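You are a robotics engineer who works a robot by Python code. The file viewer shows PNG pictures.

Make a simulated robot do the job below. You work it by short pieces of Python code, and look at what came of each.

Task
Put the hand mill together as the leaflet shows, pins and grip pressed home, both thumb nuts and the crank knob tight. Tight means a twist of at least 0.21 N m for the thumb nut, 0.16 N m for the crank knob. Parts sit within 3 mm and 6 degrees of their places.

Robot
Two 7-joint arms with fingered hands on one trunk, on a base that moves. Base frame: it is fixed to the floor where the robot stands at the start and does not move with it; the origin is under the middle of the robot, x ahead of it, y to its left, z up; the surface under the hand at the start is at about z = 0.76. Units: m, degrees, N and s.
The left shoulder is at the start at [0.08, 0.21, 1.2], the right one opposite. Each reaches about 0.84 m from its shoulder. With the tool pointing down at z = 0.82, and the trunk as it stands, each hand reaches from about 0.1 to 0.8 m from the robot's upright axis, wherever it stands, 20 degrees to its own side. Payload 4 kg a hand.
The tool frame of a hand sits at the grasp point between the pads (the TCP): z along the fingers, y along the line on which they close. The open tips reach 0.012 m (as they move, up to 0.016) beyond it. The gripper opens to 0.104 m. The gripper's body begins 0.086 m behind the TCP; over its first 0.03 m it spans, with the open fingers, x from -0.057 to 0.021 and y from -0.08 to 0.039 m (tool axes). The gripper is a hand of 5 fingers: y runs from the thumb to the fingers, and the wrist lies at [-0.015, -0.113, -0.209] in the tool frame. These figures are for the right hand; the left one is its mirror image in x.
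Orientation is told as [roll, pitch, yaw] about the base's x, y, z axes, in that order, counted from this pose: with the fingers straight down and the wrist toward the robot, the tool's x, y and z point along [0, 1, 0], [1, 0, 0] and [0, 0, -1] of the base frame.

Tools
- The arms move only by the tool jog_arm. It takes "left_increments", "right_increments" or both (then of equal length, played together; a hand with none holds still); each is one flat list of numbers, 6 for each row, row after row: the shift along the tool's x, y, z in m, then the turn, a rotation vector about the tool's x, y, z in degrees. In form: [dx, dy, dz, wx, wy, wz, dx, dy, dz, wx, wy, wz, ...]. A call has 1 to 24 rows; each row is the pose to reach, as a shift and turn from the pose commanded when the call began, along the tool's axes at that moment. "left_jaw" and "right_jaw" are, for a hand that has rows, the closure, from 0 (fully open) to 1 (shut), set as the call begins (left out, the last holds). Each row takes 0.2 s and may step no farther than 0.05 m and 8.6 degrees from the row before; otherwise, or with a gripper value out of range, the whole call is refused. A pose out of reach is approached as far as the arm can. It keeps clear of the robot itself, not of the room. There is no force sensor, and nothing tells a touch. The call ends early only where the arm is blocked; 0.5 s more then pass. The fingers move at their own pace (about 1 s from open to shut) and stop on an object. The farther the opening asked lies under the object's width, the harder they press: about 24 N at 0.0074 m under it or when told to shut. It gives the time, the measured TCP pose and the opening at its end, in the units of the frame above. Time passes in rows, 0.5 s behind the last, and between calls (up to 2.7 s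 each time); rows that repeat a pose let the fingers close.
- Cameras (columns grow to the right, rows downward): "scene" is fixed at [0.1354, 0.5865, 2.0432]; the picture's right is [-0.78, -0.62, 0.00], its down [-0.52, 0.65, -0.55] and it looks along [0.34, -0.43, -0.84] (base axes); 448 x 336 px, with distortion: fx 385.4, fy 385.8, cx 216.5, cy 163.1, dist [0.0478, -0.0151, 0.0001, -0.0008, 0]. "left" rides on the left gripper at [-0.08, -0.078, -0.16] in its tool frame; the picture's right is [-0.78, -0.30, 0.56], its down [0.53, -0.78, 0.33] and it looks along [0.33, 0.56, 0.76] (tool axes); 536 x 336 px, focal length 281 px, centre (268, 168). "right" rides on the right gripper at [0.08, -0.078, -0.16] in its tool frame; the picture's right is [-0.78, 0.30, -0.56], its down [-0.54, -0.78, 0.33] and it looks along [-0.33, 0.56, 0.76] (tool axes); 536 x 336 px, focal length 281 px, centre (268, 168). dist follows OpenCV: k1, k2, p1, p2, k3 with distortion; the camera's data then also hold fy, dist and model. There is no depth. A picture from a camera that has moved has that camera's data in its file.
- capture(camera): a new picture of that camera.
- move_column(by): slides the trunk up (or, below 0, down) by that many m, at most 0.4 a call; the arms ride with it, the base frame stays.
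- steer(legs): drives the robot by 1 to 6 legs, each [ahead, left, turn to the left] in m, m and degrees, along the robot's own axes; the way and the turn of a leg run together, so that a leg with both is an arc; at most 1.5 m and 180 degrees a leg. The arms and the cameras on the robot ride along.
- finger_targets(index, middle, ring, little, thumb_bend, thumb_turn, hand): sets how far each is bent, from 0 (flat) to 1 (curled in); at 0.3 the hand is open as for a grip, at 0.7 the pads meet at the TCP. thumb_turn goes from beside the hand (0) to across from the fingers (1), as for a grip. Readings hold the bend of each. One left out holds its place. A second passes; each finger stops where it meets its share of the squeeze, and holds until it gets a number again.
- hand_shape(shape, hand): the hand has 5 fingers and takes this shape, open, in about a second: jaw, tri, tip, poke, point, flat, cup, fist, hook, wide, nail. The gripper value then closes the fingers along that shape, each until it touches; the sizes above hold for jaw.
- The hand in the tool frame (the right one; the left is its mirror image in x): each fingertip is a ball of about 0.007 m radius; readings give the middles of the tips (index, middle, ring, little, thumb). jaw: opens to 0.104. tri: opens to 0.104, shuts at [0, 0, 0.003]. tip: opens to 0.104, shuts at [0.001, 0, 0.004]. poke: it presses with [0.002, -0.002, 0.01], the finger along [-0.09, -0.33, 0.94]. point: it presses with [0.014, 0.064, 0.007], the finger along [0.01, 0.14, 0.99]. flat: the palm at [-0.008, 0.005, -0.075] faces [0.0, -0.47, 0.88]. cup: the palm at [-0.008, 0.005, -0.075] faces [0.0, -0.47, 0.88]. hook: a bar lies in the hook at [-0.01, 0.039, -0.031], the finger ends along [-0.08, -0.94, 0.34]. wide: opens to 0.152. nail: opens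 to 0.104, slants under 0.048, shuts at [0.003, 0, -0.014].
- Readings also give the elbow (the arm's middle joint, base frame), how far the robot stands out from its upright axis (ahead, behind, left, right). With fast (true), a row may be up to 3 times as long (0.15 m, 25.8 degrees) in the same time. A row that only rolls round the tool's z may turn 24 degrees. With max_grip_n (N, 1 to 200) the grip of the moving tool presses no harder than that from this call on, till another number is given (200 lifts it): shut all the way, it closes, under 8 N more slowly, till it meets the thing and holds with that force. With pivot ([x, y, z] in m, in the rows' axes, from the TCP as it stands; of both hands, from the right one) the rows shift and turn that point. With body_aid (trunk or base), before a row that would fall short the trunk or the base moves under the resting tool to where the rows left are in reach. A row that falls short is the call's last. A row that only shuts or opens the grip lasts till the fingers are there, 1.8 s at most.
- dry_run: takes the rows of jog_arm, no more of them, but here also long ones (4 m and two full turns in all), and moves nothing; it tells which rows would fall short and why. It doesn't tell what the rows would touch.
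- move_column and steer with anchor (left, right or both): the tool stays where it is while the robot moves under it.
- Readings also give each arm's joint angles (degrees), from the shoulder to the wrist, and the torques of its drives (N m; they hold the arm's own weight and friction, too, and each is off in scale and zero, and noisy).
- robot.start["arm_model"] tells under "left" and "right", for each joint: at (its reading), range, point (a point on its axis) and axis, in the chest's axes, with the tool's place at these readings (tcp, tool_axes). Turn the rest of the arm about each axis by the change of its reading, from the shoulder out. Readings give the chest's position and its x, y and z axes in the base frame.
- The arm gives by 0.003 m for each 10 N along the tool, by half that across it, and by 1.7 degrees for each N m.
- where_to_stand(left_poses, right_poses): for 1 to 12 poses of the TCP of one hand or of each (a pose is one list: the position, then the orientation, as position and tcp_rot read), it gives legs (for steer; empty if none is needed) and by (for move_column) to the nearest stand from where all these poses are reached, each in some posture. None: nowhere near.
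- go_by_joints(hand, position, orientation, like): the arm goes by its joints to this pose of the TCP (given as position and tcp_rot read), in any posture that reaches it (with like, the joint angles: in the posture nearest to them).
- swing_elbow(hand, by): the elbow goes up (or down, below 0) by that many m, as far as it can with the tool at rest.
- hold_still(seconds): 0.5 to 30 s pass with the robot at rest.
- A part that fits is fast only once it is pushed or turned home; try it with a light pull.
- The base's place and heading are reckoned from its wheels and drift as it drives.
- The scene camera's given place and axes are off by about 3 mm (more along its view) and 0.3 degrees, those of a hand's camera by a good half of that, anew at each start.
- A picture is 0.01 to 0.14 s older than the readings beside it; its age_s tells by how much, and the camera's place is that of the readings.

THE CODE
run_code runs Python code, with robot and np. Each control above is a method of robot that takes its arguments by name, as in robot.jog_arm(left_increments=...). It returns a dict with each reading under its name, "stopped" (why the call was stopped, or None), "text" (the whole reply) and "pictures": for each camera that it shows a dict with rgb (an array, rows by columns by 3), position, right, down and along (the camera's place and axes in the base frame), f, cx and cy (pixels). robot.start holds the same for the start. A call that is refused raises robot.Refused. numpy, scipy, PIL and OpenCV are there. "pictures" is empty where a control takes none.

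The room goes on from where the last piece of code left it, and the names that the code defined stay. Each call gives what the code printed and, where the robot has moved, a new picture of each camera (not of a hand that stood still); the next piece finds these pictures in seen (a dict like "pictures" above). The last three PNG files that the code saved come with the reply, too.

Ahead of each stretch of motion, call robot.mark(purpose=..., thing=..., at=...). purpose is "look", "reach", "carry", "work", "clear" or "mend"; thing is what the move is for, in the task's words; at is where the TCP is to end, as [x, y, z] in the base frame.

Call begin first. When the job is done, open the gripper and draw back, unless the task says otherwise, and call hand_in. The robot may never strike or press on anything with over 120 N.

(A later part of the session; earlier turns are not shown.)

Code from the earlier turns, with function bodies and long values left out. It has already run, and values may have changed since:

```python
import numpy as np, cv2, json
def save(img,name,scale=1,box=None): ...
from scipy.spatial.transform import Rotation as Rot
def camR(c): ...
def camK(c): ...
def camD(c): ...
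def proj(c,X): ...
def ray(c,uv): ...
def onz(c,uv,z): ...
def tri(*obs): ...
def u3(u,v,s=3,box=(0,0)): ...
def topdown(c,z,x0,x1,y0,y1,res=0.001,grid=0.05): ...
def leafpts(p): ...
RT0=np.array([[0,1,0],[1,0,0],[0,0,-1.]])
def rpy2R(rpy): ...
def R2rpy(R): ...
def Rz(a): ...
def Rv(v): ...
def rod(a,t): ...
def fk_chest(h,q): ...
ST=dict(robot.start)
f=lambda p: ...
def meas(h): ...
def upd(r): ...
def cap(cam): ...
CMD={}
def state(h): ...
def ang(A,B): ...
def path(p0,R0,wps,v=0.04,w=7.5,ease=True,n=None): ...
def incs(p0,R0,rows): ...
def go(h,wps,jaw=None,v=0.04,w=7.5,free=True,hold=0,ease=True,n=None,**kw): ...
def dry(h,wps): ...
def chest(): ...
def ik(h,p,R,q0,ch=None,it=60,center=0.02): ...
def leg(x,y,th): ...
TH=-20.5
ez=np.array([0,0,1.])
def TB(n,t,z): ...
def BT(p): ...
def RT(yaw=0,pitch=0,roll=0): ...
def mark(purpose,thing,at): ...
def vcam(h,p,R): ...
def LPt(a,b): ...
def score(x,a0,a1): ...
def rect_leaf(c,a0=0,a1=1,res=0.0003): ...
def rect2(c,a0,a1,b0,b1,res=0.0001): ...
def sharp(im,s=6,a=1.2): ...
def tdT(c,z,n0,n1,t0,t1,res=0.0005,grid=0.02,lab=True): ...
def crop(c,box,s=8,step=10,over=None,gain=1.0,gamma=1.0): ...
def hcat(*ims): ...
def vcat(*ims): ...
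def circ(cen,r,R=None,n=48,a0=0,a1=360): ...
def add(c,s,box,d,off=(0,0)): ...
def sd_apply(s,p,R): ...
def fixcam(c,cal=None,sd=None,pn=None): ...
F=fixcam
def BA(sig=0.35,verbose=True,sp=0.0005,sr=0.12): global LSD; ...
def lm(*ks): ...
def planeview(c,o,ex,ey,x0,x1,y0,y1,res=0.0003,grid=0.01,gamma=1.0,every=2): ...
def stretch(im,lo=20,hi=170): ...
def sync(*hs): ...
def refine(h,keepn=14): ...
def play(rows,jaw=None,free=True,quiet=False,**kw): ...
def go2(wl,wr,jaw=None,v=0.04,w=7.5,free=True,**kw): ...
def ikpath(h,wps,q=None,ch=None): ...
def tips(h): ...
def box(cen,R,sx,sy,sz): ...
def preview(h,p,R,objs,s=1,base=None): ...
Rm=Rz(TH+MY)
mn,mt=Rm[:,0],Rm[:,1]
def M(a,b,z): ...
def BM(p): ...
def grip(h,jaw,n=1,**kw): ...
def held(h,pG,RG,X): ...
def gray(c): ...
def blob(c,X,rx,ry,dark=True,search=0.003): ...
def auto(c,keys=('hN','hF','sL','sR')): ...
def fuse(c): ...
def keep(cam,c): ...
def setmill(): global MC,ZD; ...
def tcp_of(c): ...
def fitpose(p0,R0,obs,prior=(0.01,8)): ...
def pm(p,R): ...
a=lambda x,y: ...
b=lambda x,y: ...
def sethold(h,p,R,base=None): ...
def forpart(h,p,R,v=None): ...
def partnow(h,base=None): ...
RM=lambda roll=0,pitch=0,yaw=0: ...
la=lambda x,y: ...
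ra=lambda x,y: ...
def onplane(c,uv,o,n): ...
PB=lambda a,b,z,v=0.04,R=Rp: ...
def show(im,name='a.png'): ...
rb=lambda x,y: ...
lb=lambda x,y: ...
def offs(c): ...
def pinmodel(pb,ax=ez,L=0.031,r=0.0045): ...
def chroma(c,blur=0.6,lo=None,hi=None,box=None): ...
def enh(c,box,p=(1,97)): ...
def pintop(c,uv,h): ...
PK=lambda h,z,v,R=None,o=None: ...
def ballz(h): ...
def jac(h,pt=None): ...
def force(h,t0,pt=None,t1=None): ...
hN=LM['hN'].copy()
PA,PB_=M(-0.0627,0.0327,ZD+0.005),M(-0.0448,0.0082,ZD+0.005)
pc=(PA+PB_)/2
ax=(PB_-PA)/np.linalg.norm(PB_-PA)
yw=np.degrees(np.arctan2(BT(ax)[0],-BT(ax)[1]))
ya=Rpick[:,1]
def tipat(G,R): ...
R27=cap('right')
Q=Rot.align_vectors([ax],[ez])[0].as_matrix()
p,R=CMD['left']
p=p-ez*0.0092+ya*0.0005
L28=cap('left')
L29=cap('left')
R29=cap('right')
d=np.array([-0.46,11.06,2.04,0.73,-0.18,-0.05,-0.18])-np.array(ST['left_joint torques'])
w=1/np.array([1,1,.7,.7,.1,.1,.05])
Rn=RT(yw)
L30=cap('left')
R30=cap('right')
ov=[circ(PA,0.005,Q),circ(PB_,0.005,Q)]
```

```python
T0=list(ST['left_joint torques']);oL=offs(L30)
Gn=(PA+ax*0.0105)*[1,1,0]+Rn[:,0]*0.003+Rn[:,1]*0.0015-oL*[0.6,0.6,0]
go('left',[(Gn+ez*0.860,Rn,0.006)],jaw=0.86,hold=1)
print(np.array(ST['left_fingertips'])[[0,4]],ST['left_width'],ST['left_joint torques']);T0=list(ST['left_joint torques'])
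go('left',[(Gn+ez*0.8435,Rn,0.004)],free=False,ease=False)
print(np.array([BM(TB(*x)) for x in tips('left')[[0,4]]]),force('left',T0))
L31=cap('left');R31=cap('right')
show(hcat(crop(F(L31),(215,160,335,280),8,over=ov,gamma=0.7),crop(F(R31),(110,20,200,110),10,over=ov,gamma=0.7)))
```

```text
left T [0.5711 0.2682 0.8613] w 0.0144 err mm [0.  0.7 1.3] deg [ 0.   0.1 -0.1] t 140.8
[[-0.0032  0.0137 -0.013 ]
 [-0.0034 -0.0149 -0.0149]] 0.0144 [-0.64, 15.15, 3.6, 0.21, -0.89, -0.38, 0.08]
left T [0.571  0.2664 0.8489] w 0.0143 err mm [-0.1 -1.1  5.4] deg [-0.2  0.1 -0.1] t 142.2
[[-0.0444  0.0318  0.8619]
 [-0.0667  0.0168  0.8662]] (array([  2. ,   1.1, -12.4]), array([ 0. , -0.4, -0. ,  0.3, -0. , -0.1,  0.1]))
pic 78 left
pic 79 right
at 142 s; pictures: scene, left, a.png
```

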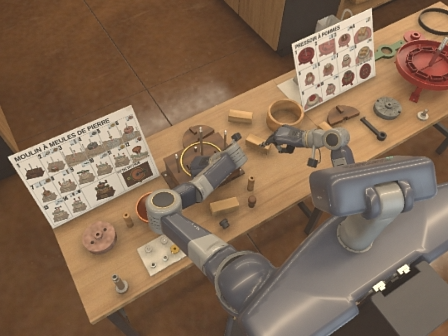

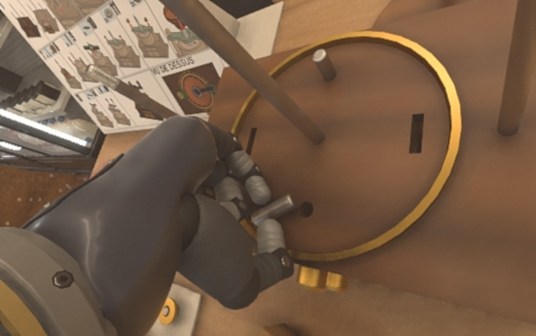

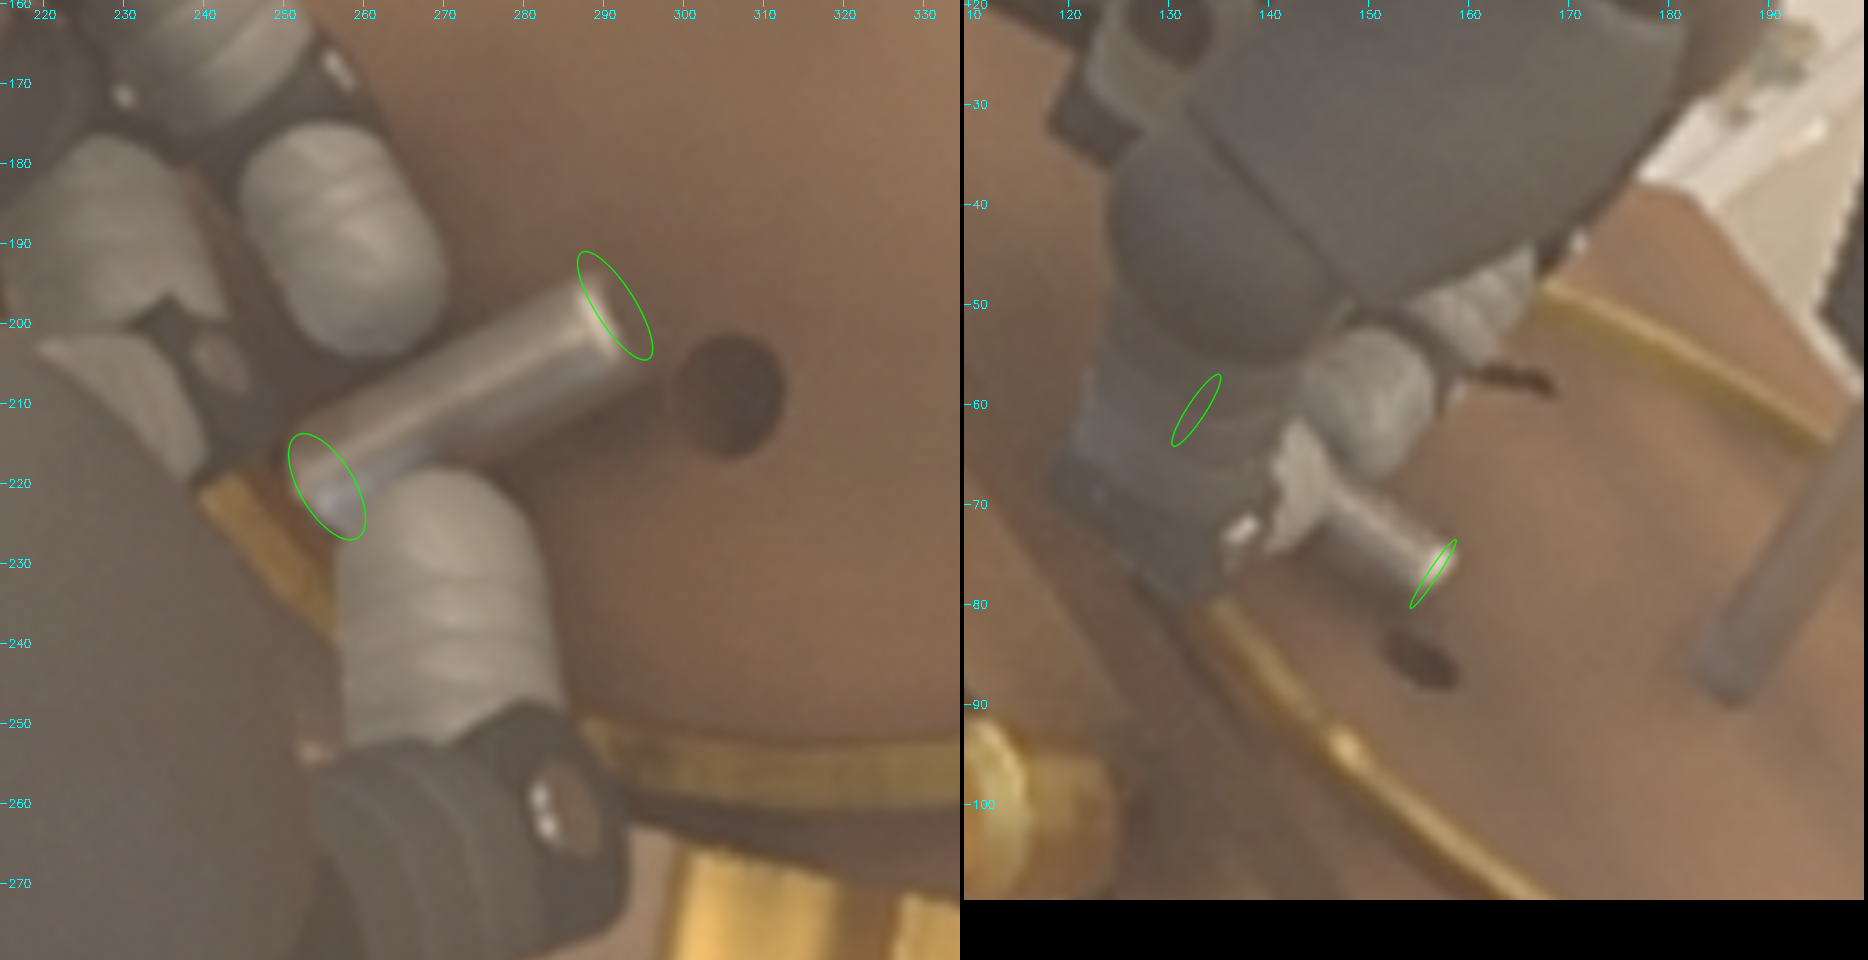

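```python
go('left',[(Gn+ez*0.846,Rn,0.004)],free=False)
grip('left',1,n=5,max_grip_n=5)
L32=cap('left');R32=cap('right')
go('left',[(Gn+ez*0.862,Rn,0.004)],ease=False)
print(np.array(ST['left_fingertips'])[[0,4]],ST['left_width'])
L33=cap('left');R33=cap('right')
show(vcat(hcat(crop(F(L32),(225,170,325,260),8,gamma=0.7),crop(F(L33),(225,170,325,260),8,gamma=0.7)),hcat(crop(F(R32),(110,30,190,100),10,gamma=0.7),crop(F(R33),(110,30,190,100),10,gamma=0.7))))
```

```text
left T [0.5715 0.2681 0.8514] w 0.0138 err mm [0.4 0.6 5.4] deg [-0.2  0.1 -0. ] t 142.9
left grip w 0.006 bend [0.75, 0.98, 1.0, 1.0, 1.0, 1.0] err [-0.5 -0.4  2.4] t 144.4
[[-0.0039  0.0083 -0.0141]
 [ 0.0093 -0.0037 -0.0559]
 [ 0.025  -0.0076 -0.062 ]
 [ 0.0362 -0.008  -0.0678]
 [-0.0035 -0.0111 -0.0155]]
pic 80 left
pic 81 right
left T [0.5718 0.2671 0.8622] w 0.0052 err mm [ 0.7 -0.5  0.2] deg [ 0.1  0.2 -0. ] t 145.7
[[-0.0039  0.0083 -0.0141]
 [-0.0027 -0.0123 -0.0163]] 0.0052
pic 82 left
pic 83 right
at 146 s; pictures: scene, left, a.png
```

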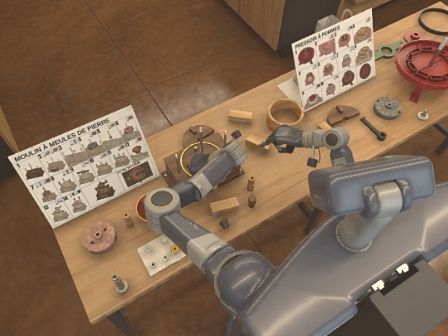

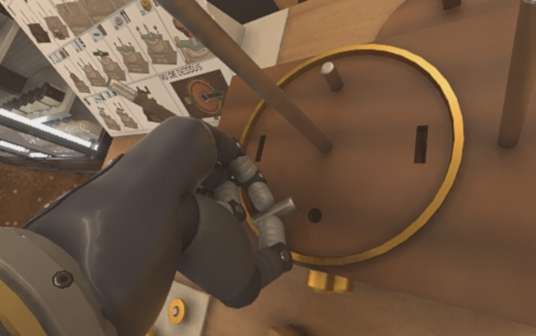

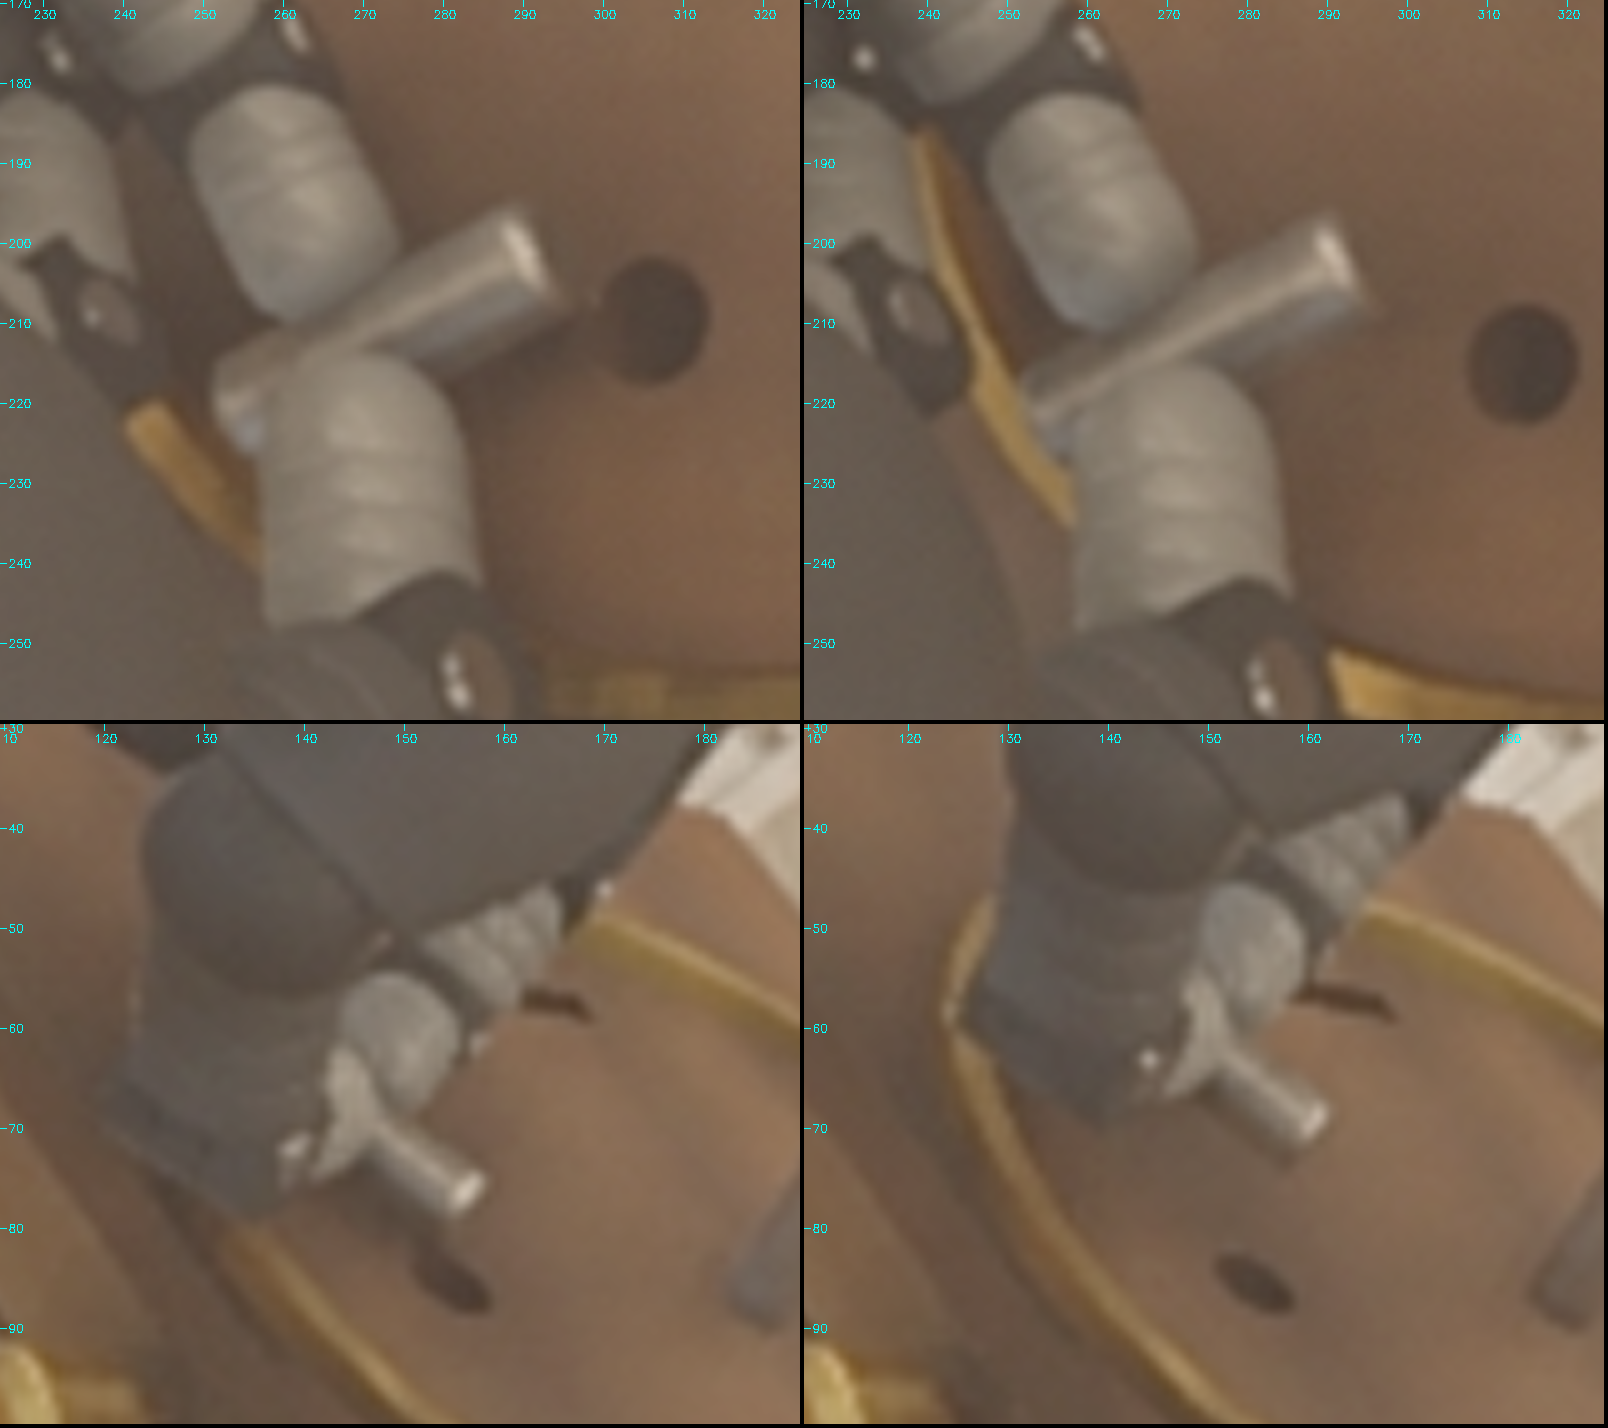

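```python
auto(L33,('hN','sR'));auto(R33,('sR','hN'));BA(sp=0.0005,sr=0.08,verbose=False);setmill()
fe,e=tri((F(L33),(291.3,203.6)),(F(R33),(160.0,70.2)));re_=onz(F(L33),(255.5,220.3),fe[2]);print(BM(fe),e,BM(re_),np.linalg.norm(fe-re_))
p,R=tcp_of(L33);feL=R.T@(fe-p);axL=R.T@(re_-fe)/np.linalg.norm(fe-re_);print(feL,axL)
def pair(pe,RL,phi=-30,depth=0.0035,back=0.):
    """pe: the pin's free end; returns left and right TCP poses"""
    pl=pe-RL@feL;z=RL@axL;y=RL@np.array([0,np.cos(np.radians(phi)),np.sin(np.radians(phi))]);y=y-z*(y@z);y/=np.linalg.norm(y)
    RR=np.array([np.cross(y,z),y,z]).T;return (pl,RL),(pe+z*(depth-back)-y*0.002,RR)
for a in [(0,0,-50),(0,-10,-50),(-10,0,-45),(0,10,-50)]:
    l,r_=pair(M(-0.072,-0.012,0.91),RT(*a))
    print(a,ik('left',*l,ST['left_joint angles'])[0].round(0),ik('right',*r_,ST['right_joint angles'])[:2],Rot.from_matrix(Rz(-TH)@r_[1]@RT0.T).as_euler('xyz',degrees=True).round(0))
print(ST['right_joint angles'],ik('right',hN+ez*0.035,RT(-60),ST['right_joint angles'])[:2])
```

```text
82 hN [314.3 215. ] off mm [-0.2 -0.8  0. ] contrast 24 area 0.97 was None
82 sR [420.7 143.5] off mm [-0.7 -0.3  0. ] contrast 49 area 1.04 was None
83 sR [210.3 120.6] off mm [-0.8 -1.7  0. ] contrast 49 area 0.88 was None
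83 hN [154.7  85.5] off mm [-0.9 -2.5  0. ] contrast 27 area 0.86 was None
 big 10 bLN [-0.5  0.9]
rms px 0.21797962568521762 prior rms 0.43779856876005563
mill [0.6287 0.2407 0.8535]
[-0.0466  0.0077  0.871 ] [[1.0, -0.3], [-0.3, -0.5]] [-0.061   0.0338  0.871 ] 0.029755832947289403
[-0.0213 -0.0034 -0.0092] [0.9922 0.1245 0.0021]
(0, 0, -50) [ 46.  52. -92.  87.  59. -28.  55.] (array([ 25.6096,  21.6966, -41.466 ,  88.9113,  54.8142, -47.1798,
        -9.068 ]), np.float64(0.00043314022380278586)) [ 34. -24.  20.]
(0, -10, -50) [  48.   56. -102.   88.   38.  -13.   75.] (array([ 28.5364,  17.1216, -43.6013,  89.6393,  60.4586, -39.5287,
       -24.0502]), np.float64(0.0004282048071329591)) [ 29. -33.  22.]
(-10, 0, -45) [ 41.  49. -80.  81.  72. -40.  30.] (array([ 25.8958,  14.582 , -42.2988,  93.047 ,  44.6771, -37.8512,
         0.9553]), np.float64(0.0006057850688397338)) [ 39. -26.   8.]
(0, 10, -50) [ 43.  50. -83.  84.  65. -41.  53.] (array([ 23.239 ,  26.8301, -40.0587,  86.5502,  53.51  , -54.8613,
         2.0785]), np.float64(0.00043247085097657497)) [ 37. -14.  19.]
[55.5, 14.1, -39.0, 110.9, 50.3, -76.2, -39.5] (array([ -29.0248,   57.8154,  -20.7321,   44.948 ,  -19.8811, -106.9381,
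         94.9257]), np.float64(0.012611476030825951))
at 146 s; pictures: none, as the robot has not moved
```

```python
PE=M(-0.075,-0.012,0.912);RLh=RT(0,0,-50)
l,rp=pair(PE,RLh,back=0.03);_,rfar=pair(PE,RLh,back=0.075)
mark('mend','pin',rp[0])
upd(robot.hand_shape(shape='tri',hand='right'))
pl,Rl=CMD['left']
go2([(pl+ez*0.025-mn*0.008,RT(28,0,-12),0.012),(l[0],l[1],0.015)],[(rfar[0]-mn*0.015-mt*0.02,rfar[1]),(rp[0],rp[1],0.02)],jaw={'right':0.8},w=6)
L34=cap('left');R34=cap('right');print(np.array(ST['left_fingertips'])[[0,4]],np.array(ST['right_fingertips'])[[0,1,4]])
ov=pinmodel(PE,RLh@axL,0.030,0.005)
u=proj(F(R34),PE);v=proj(F(L34),PE)
show(hcat(crop(F(L34),(v[0]-55,v[1]-60,v[0]+65,v[1]+60),8,over=ov,gamma=0.7),crop(F(R34),(u[0]-55,u[1]-60,u[0]+65,u[1]+60),8,over=ov,gamma=0.7)))
```

```text
left T [0.558  0.2359 0.8895] w 0.0051 err mm [ 0.8  1.4 -0.3] deg [0.3 0.  0.1] t 150.8
right T [0.5485 0.2106 0.9317] w 0.0211 err mm [-0.3  0.3  0.3] deg [-0.1 -0.1 -0. ] t 150.8
pic 84 left
pic 85 right
[[-0.0039  0.0083 -0.0141]
 [-0.0027 -0.0123 -0.0163]] [[ 0.0094  0.0164  0.0038]
 [-0.0092  0.0185  0.0041]
 [ 0.0011 -0.018   0.0032]]
at 151 s; pictures: scene, right, left, a.png
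```

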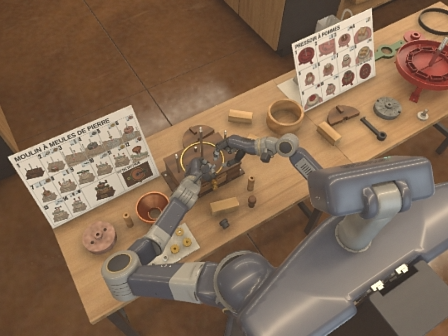

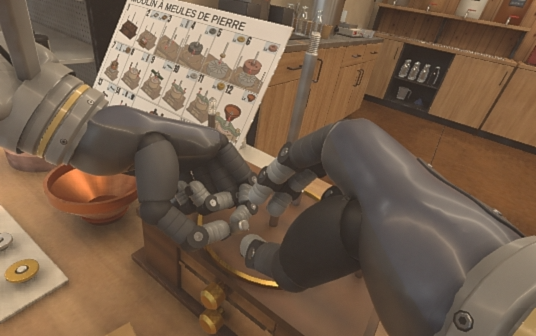

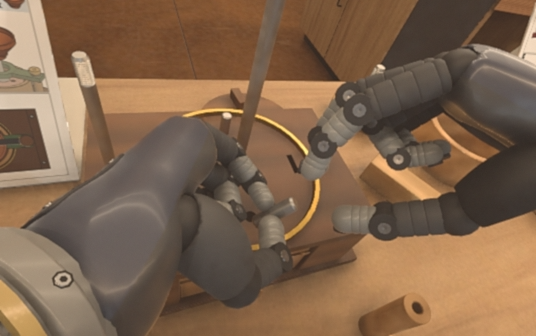

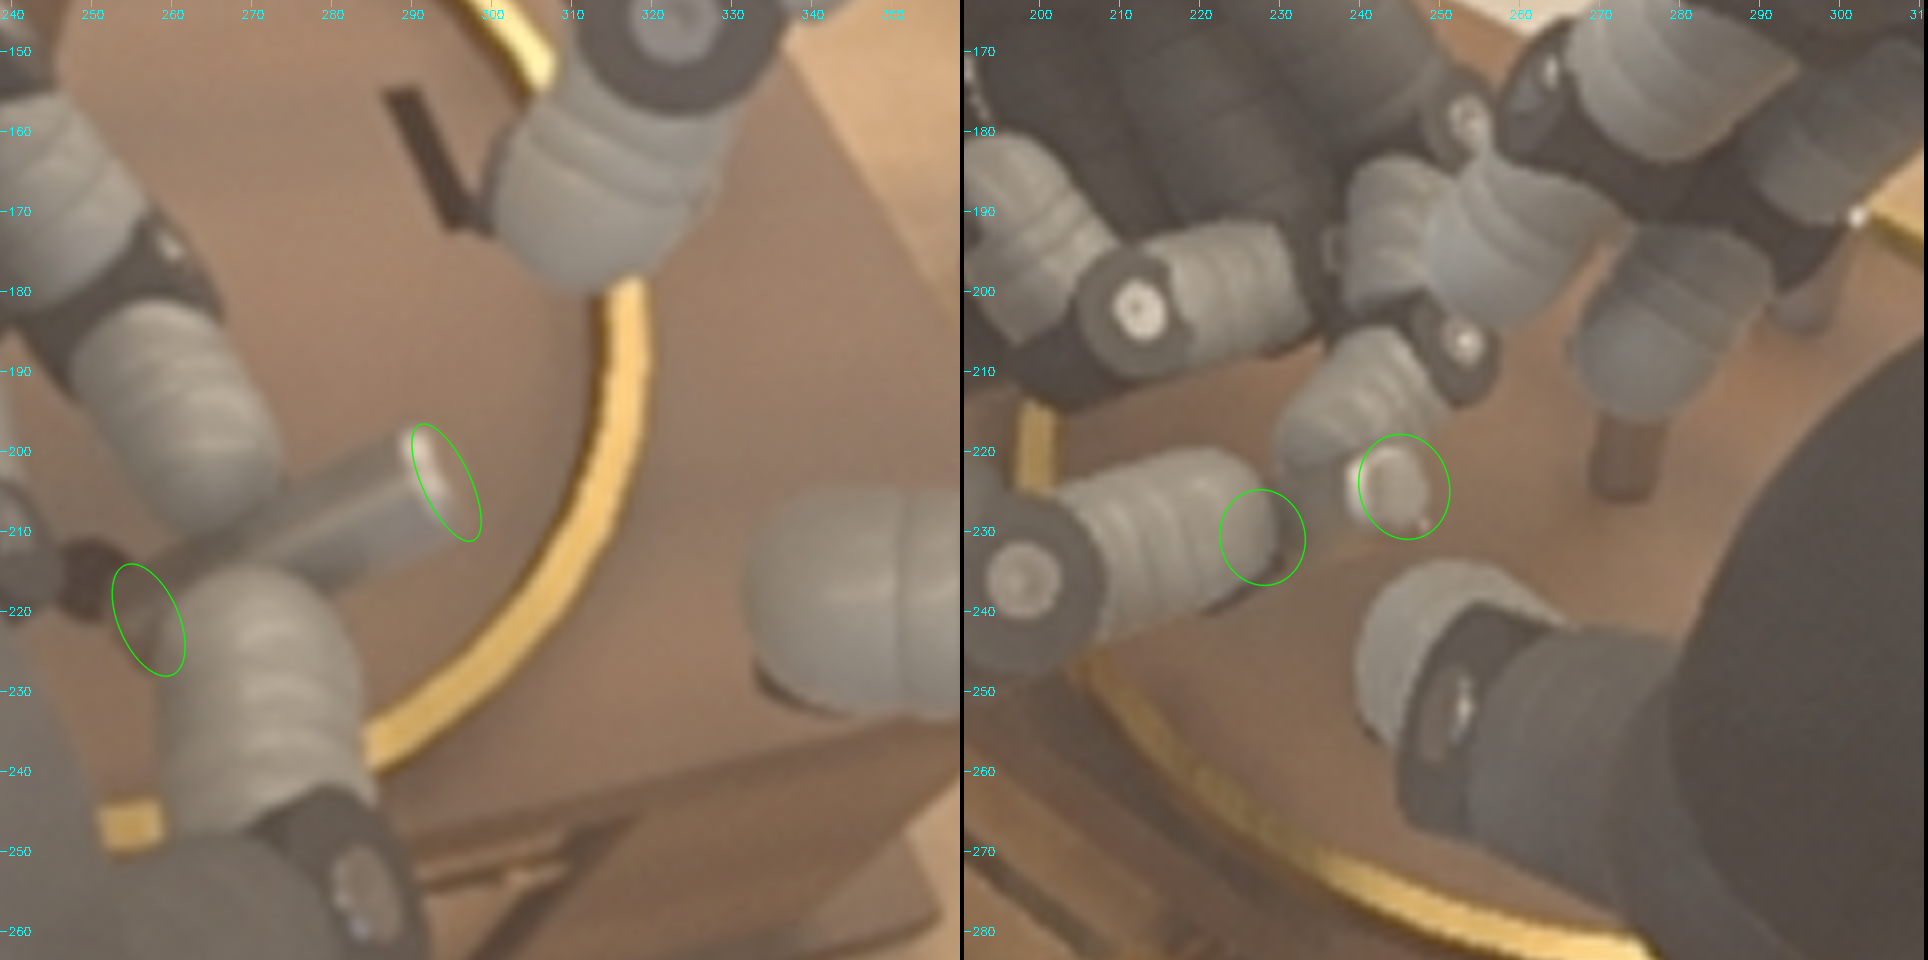

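```python
fe,e=tri((F(L34),(292.0,204.0)),(F(R34),(244.7,224.5)));p,R=tcp_of(R34);loc=R.T@(fe-p);print(BM(fe)-BM(PE),e,loc)
cp,cR=CMD['right'];tgt=cp+cR@(loc-np.array([0.0003,0.0018,-0.0032]))
go('right',[(tgt,cR,0.008)],free=False)
L35=cap('left');R35=cap('right')
grip('right',1,n=4,max_grip_n=9)
L36=cap('left');R36=cap('right')
bl=(240,165,350,255);br=(215,170,325,260)
show(vcat(hcat(crop(F(L35),bl,8,gamma=0.7),crop(F(R35),br,8,gamma=0.7)),hcat(crop(F(L36),bl,8,gamma=0.7),crop(F(R36),br,8,gamma=0.7))))
```

```text
[ 0.0006  0.0011 -0.0012] [[-0.0, 0.2], [0.1, -0.1]] [-0.0007  0.0025  0.0285]
right T [0.5531 0.2307 0.9083] w 0.0215 err mm [-0.6  0.7  1.1] deg [-0.1 -0.1 -0. ] t 152.3
pic 86 left
pic 87 right
right grip w 0.0025 bend [0.69, 0.71, 1.0, 1.0, 0.67, 1.0] err [-0.7  0.9 -0.3] t 154.3
[[ 0.0094  0.007   0.0041]
 [-0.009   0.005   0.0031]
 [-0.0251 -0.0065 -0.0627]
 [-0.0363 -0.008  -0.0684]
 [-0.0002 -0.0095  0.0016]]
pic 88 left
pic 89 right
at 154 s; pictures: scene, right, a.png
```

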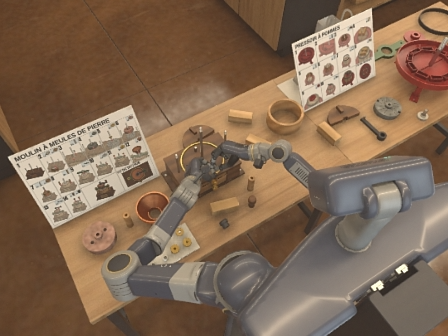

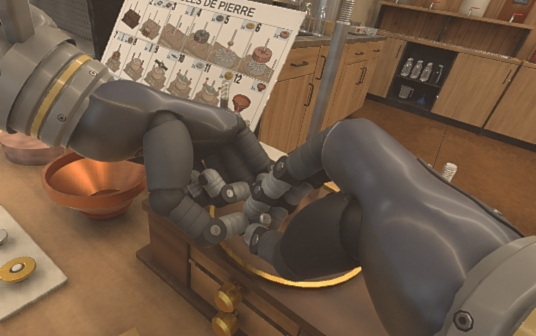

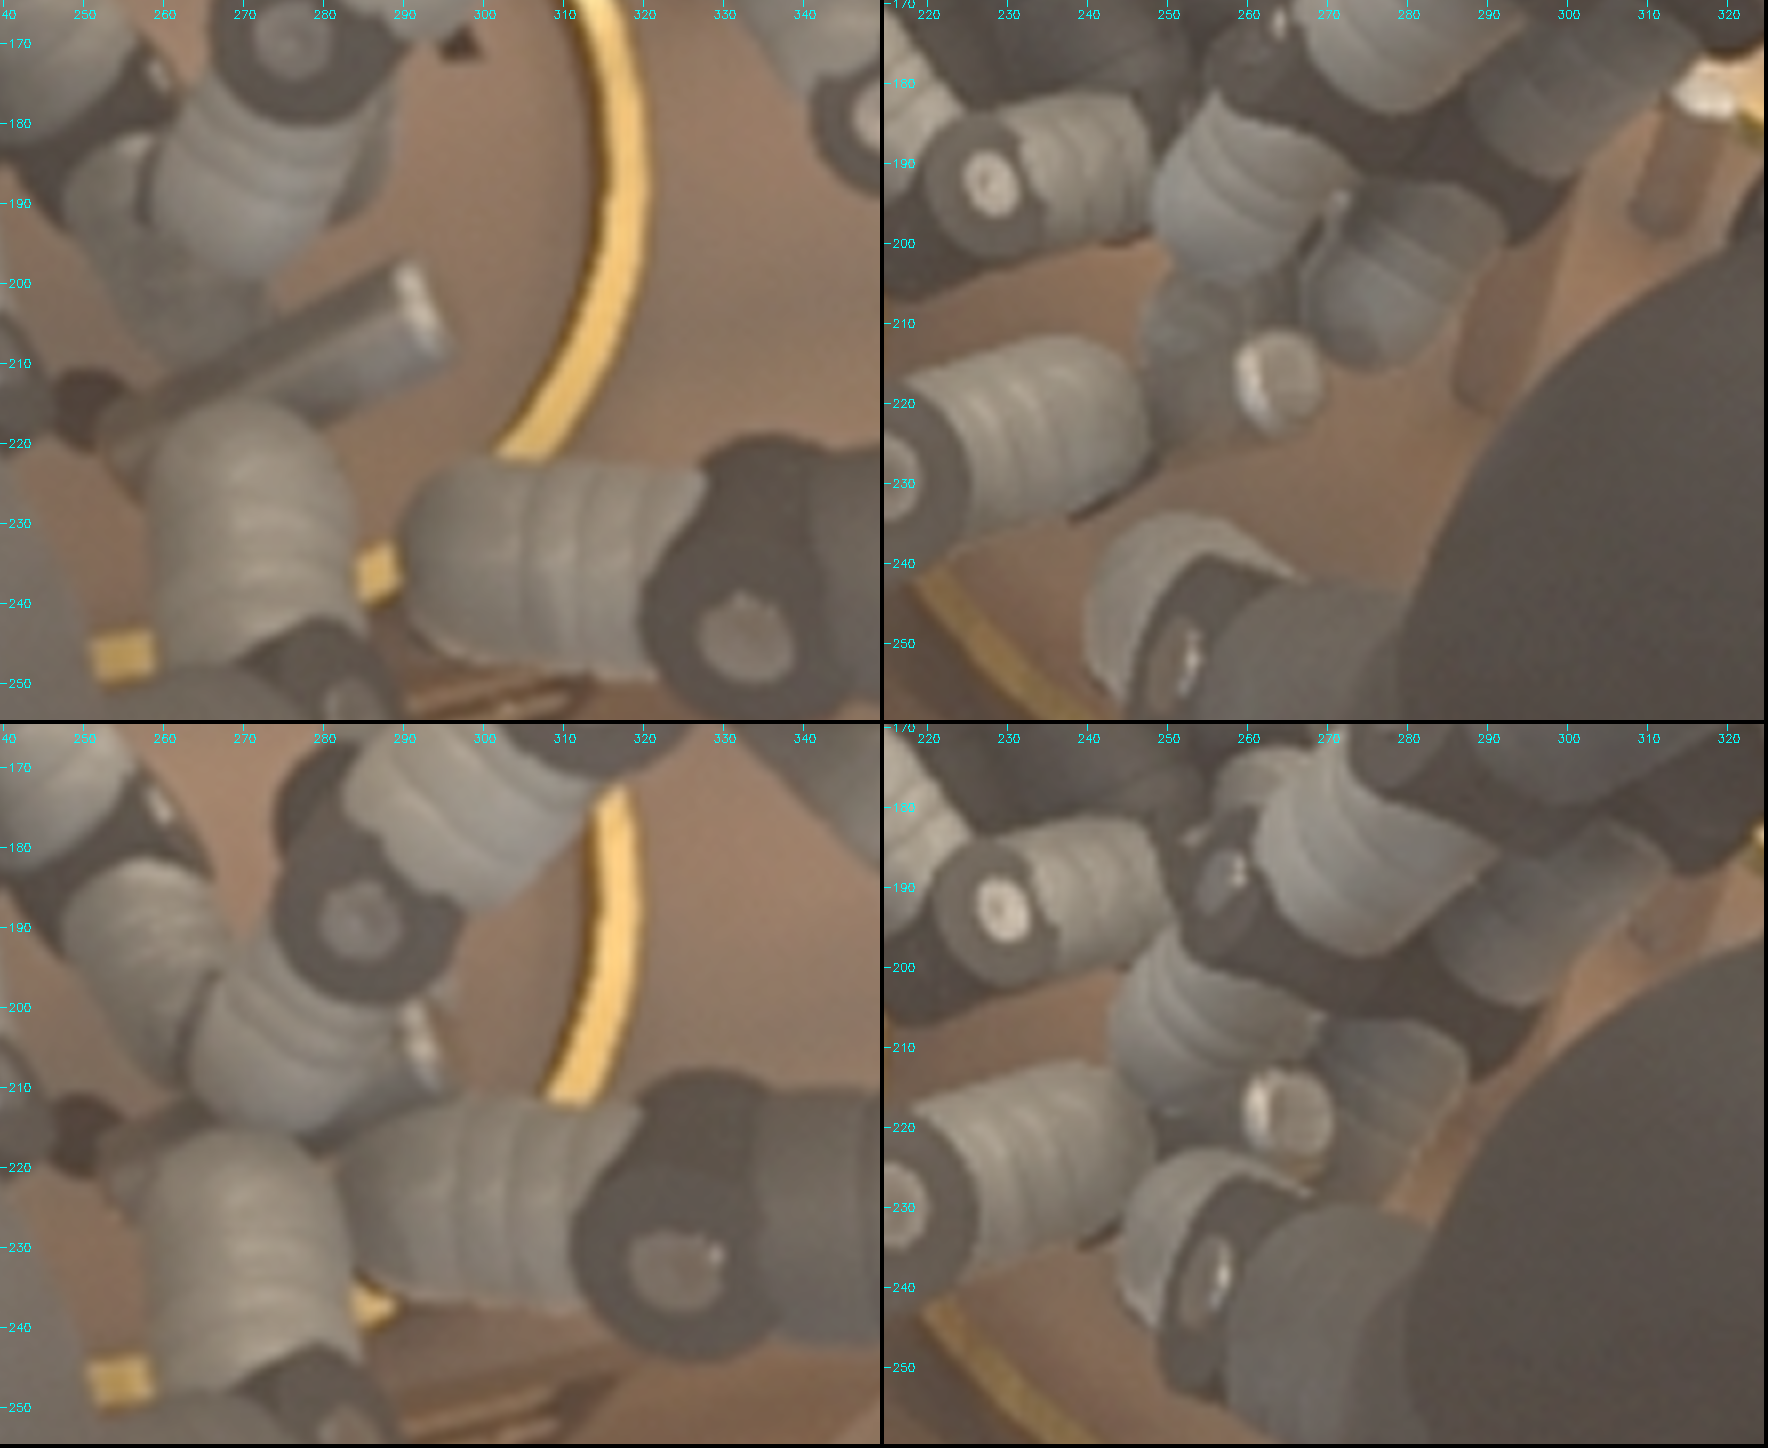

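```python
cp,cR=CMD['right']
go('right',[(cp-cR[:,2]*0.002,cR,0.001)],free=False,ease=False,jaw=1,max_grip_n=16,hold=2)
print(np.array(ST['right_fingertips'])[[0,1,4]],ST['right_bend'])
L36=cap('left');R36=cap('right')
show(hcat(crop(F(L36),bl,8,gamma=0.7),crop(F(R36),br,8,gamma=0.7)))
```

```text
right T [0.5526 0.2288 0.9081] w 0.0009 err mm [-0.9  0.1 -0.6] deg [-0.1 -0.1  0.1] t 155.6
[[ 0.0093  0.0074  0.0047]
 [-0.0088  0.0014  0.0025]
 [ 0.0002 -0.0073  0.0023]] [0.68, 0.72, 1.0, 1.0, 0.68, 1.0]
pic 90 left
pic 91 right
at 156 s; pictures: scene, a.png
```

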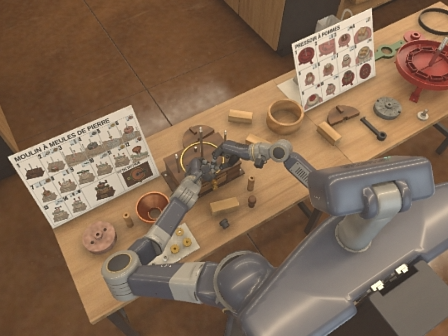

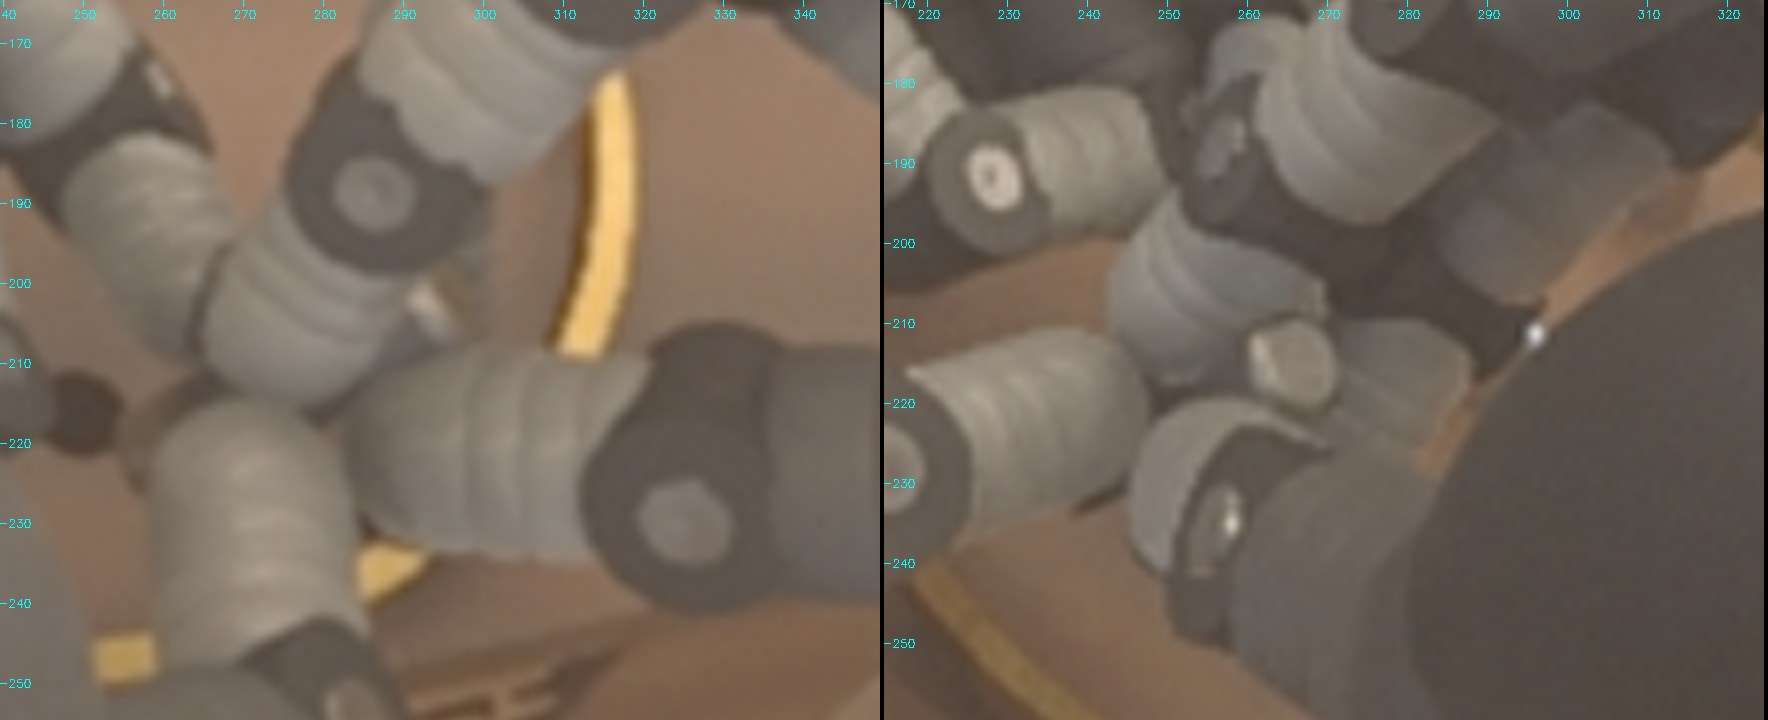

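```python
import inspect
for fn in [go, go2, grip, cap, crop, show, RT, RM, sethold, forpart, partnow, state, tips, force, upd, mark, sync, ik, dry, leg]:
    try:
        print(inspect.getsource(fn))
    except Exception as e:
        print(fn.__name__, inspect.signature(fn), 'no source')
```

```text
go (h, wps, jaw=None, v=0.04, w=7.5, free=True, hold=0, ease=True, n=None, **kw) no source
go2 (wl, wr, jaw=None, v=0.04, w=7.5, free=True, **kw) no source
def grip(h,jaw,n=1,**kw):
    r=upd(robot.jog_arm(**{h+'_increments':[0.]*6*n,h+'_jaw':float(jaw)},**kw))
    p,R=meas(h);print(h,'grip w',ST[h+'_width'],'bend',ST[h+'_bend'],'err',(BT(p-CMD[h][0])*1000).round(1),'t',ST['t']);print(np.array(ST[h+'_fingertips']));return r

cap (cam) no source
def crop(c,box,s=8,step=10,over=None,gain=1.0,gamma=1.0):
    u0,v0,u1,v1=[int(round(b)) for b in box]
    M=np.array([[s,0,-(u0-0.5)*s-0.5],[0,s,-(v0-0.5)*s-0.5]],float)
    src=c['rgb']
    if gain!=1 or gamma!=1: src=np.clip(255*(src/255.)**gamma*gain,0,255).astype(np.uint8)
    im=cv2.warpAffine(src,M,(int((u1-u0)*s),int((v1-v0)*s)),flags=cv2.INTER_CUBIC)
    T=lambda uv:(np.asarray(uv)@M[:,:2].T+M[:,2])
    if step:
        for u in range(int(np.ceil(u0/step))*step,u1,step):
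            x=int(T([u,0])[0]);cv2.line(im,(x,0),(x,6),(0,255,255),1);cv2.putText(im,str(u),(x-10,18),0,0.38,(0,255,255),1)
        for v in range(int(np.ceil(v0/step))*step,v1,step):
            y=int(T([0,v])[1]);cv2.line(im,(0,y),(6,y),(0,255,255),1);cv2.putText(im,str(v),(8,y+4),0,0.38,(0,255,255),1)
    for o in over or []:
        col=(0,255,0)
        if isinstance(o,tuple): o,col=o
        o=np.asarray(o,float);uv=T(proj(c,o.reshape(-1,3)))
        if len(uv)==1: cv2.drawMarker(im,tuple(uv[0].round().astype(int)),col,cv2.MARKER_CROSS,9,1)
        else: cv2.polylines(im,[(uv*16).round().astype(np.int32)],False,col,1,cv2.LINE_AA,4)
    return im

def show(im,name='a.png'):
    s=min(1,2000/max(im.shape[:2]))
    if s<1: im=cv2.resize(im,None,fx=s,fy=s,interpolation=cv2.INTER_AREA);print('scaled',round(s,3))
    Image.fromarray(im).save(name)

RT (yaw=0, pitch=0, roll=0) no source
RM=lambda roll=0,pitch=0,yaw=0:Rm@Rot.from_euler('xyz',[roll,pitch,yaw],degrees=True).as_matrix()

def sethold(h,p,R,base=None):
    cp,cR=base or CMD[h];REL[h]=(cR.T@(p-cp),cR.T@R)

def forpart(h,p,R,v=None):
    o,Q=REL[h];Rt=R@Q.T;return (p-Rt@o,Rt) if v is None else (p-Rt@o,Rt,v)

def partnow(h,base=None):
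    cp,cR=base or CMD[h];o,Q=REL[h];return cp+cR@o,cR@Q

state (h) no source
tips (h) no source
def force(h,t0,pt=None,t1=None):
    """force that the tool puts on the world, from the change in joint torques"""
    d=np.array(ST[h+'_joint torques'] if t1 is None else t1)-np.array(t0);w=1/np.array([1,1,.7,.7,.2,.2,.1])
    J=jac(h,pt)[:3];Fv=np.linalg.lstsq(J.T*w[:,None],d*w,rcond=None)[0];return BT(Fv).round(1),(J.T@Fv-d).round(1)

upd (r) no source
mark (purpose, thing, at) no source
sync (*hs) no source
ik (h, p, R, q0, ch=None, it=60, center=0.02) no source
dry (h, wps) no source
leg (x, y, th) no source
at 156 s; pictures: none, as the robot has not moved
```

```python
state('left');state('right');print(tips('right'))
cl=cap('left');cr=cap('right');cs=cap('scene')
for h in ['left','right']:
    p,R=CMD[h];print(h,BM(p).round(4),(Rm.T@R).round(3))
a_=crop(cl,(170,60,370,260),s=5,step=20);b_=crop(cr,(170,60,370,260),s=5,step=20)
show(hcat([a_,b_]),'a.png')
show(hcat([cv2.resize(cl['rgb'],None,fx=1.8,fy=1.8),cv2.resize(cr['rgb'],None,fx=1.8,fy=1.8)]),'b.png')
show(cv2.resize(cs['rgb'],None,fx=3,fy=3,interpolation=cv2.INTER_CUBIC),'c.png')
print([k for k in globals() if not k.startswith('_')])
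```

```text
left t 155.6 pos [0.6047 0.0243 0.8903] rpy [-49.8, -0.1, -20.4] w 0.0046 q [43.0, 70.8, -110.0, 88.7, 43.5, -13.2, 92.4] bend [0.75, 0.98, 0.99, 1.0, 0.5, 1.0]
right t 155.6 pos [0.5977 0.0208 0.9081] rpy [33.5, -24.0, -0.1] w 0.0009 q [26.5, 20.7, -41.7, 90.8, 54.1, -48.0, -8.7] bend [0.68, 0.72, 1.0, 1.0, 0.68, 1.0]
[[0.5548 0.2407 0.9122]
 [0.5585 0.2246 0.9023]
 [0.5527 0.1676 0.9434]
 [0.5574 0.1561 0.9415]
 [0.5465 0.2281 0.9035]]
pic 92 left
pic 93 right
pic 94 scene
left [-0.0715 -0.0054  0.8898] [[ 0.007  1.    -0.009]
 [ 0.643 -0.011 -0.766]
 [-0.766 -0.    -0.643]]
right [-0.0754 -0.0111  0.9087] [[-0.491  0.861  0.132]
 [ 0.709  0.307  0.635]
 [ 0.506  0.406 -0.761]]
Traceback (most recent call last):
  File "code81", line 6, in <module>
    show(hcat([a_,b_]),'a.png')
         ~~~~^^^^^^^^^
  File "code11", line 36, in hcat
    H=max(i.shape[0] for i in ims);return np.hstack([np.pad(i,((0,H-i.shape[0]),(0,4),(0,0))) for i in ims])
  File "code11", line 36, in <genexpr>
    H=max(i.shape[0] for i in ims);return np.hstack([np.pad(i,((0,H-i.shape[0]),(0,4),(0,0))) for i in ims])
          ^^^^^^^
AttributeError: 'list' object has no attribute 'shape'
at 156 s; pictures: none, as the robot has not moved
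```

```python
show(hcat(a_,b_),'a.png')
show(hcat(cv2.resize(cl['rgb'],None,fx=1.8,fy=1.8),cv2.resize(cr['rgb'],None,fx=1.8,fy=1.8)),'b.png')
show(cv2.resize(cs['rgb'],None,fx=3,fy=3,interpolation=cv2.INTER_CUBIC),'c.png')
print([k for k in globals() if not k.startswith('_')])
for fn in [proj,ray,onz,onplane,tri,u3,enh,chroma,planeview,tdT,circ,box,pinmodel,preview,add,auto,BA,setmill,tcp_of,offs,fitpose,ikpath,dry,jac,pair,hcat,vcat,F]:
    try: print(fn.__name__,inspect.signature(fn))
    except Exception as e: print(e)
```

```text
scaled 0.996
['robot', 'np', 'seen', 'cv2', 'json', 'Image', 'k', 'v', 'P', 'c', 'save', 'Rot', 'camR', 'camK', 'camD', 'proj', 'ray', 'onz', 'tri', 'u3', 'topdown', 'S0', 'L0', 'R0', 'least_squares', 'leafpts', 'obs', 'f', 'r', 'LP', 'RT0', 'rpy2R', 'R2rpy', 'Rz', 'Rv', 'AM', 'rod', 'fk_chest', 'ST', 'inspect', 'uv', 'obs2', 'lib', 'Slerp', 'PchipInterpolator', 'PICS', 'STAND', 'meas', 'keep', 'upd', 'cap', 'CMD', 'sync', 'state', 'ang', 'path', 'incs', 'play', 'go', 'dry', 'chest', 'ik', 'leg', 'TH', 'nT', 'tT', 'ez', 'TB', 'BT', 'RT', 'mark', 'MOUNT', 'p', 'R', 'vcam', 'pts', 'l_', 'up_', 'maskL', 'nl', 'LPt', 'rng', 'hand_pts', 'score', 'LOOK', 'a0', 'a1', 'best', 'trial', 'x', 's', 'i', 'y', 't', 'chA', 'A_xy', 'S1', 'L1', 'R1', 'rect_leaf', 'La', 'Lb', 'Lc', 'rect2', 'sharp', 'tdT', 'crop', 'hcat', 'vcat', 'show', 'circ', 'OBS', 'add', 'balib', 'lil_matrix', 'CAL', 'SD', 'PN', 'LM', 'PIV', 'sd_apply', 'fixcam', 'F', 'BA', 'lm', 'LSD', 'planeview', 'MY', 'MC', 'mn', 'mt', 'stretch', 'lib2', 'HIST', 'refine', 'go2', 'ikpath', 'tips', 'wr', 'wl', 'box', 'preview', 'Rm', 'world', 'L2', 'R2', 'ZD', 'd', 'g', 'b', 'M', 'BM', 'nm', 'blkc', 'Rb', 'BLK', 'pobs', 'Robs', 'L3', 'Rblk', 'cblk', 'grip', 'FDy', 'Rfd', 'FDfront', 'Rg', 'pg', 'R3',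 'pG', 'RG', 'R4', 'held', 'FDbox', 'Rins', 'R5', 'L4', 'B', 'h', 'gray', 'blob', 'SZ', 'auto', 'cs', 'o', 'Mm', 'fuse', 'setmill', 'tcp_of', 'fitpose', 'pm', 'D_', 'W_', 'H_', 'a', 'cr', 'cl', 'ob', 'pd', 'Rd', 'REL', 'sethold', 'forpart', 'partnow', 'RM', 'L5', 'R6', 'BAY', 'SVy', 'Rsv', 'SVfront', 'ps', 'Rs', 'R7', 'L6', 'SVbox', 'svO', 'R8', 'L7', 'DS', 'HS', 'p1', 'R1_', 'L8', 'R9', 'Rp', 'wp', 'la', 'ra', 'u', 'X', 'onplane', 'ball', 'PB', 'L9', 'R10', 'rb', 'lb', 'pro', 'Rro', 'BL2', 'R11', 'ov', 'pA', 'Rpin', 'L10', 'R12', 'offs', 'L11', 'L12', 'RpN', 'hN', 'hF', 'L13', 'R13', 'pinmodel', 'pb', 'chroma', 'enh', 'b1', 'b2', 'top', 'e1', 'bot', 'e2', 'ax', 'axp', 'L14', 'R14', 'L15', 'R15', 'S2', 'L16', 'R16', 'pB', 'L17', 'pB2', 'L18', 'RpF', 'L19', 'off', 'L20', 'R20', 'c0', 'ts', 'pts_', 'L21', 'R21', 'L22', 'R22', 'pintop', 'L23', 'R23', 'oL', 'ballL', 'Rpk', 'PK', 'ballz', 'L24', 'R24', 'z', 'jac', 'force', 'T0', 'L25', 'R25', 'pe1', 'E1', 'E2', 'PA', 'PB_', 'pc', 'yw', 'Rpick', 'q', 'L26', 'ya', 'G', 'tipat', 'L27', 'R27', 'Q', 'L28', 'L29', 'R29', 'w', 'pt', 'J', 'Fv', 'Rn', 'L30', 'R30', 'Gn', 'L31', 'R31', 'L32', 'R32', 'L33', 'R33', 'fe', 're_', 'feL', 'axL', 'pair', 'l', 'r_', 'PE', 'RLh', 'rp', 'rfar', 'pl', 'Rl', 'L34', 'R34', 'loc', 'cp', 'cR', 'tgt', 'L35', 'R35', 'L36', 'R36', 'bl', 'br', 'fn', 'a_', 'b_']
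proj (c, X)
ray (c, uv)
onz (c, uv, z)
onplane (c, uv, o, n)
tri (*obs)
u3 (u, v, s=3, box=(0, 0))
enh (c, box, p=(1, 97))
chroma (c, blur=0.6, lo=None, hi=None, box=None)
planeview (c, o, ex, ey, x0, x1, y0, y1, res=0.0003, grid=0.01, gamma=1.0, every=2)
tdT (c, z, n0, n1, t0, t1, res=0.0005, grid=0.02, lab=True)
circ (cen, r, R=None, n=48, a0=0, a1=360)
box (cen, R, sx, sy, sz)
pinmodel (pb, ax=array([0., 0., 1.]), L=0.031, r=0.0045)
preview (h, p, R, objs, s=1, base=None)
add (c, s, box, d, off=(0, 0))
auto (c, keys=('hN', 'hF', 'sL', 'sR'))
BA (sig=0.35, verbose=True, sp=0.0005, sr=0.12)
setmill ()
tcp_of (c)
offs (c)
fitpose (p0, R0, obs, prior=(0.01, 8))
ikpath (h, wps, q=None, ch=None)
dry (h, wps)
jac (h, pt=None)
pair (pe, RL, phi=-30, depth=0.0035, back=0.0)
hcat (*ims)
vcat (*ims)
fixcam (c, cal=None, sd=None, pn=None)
at 156 s; pictures: a.png, b.png, c.png
```

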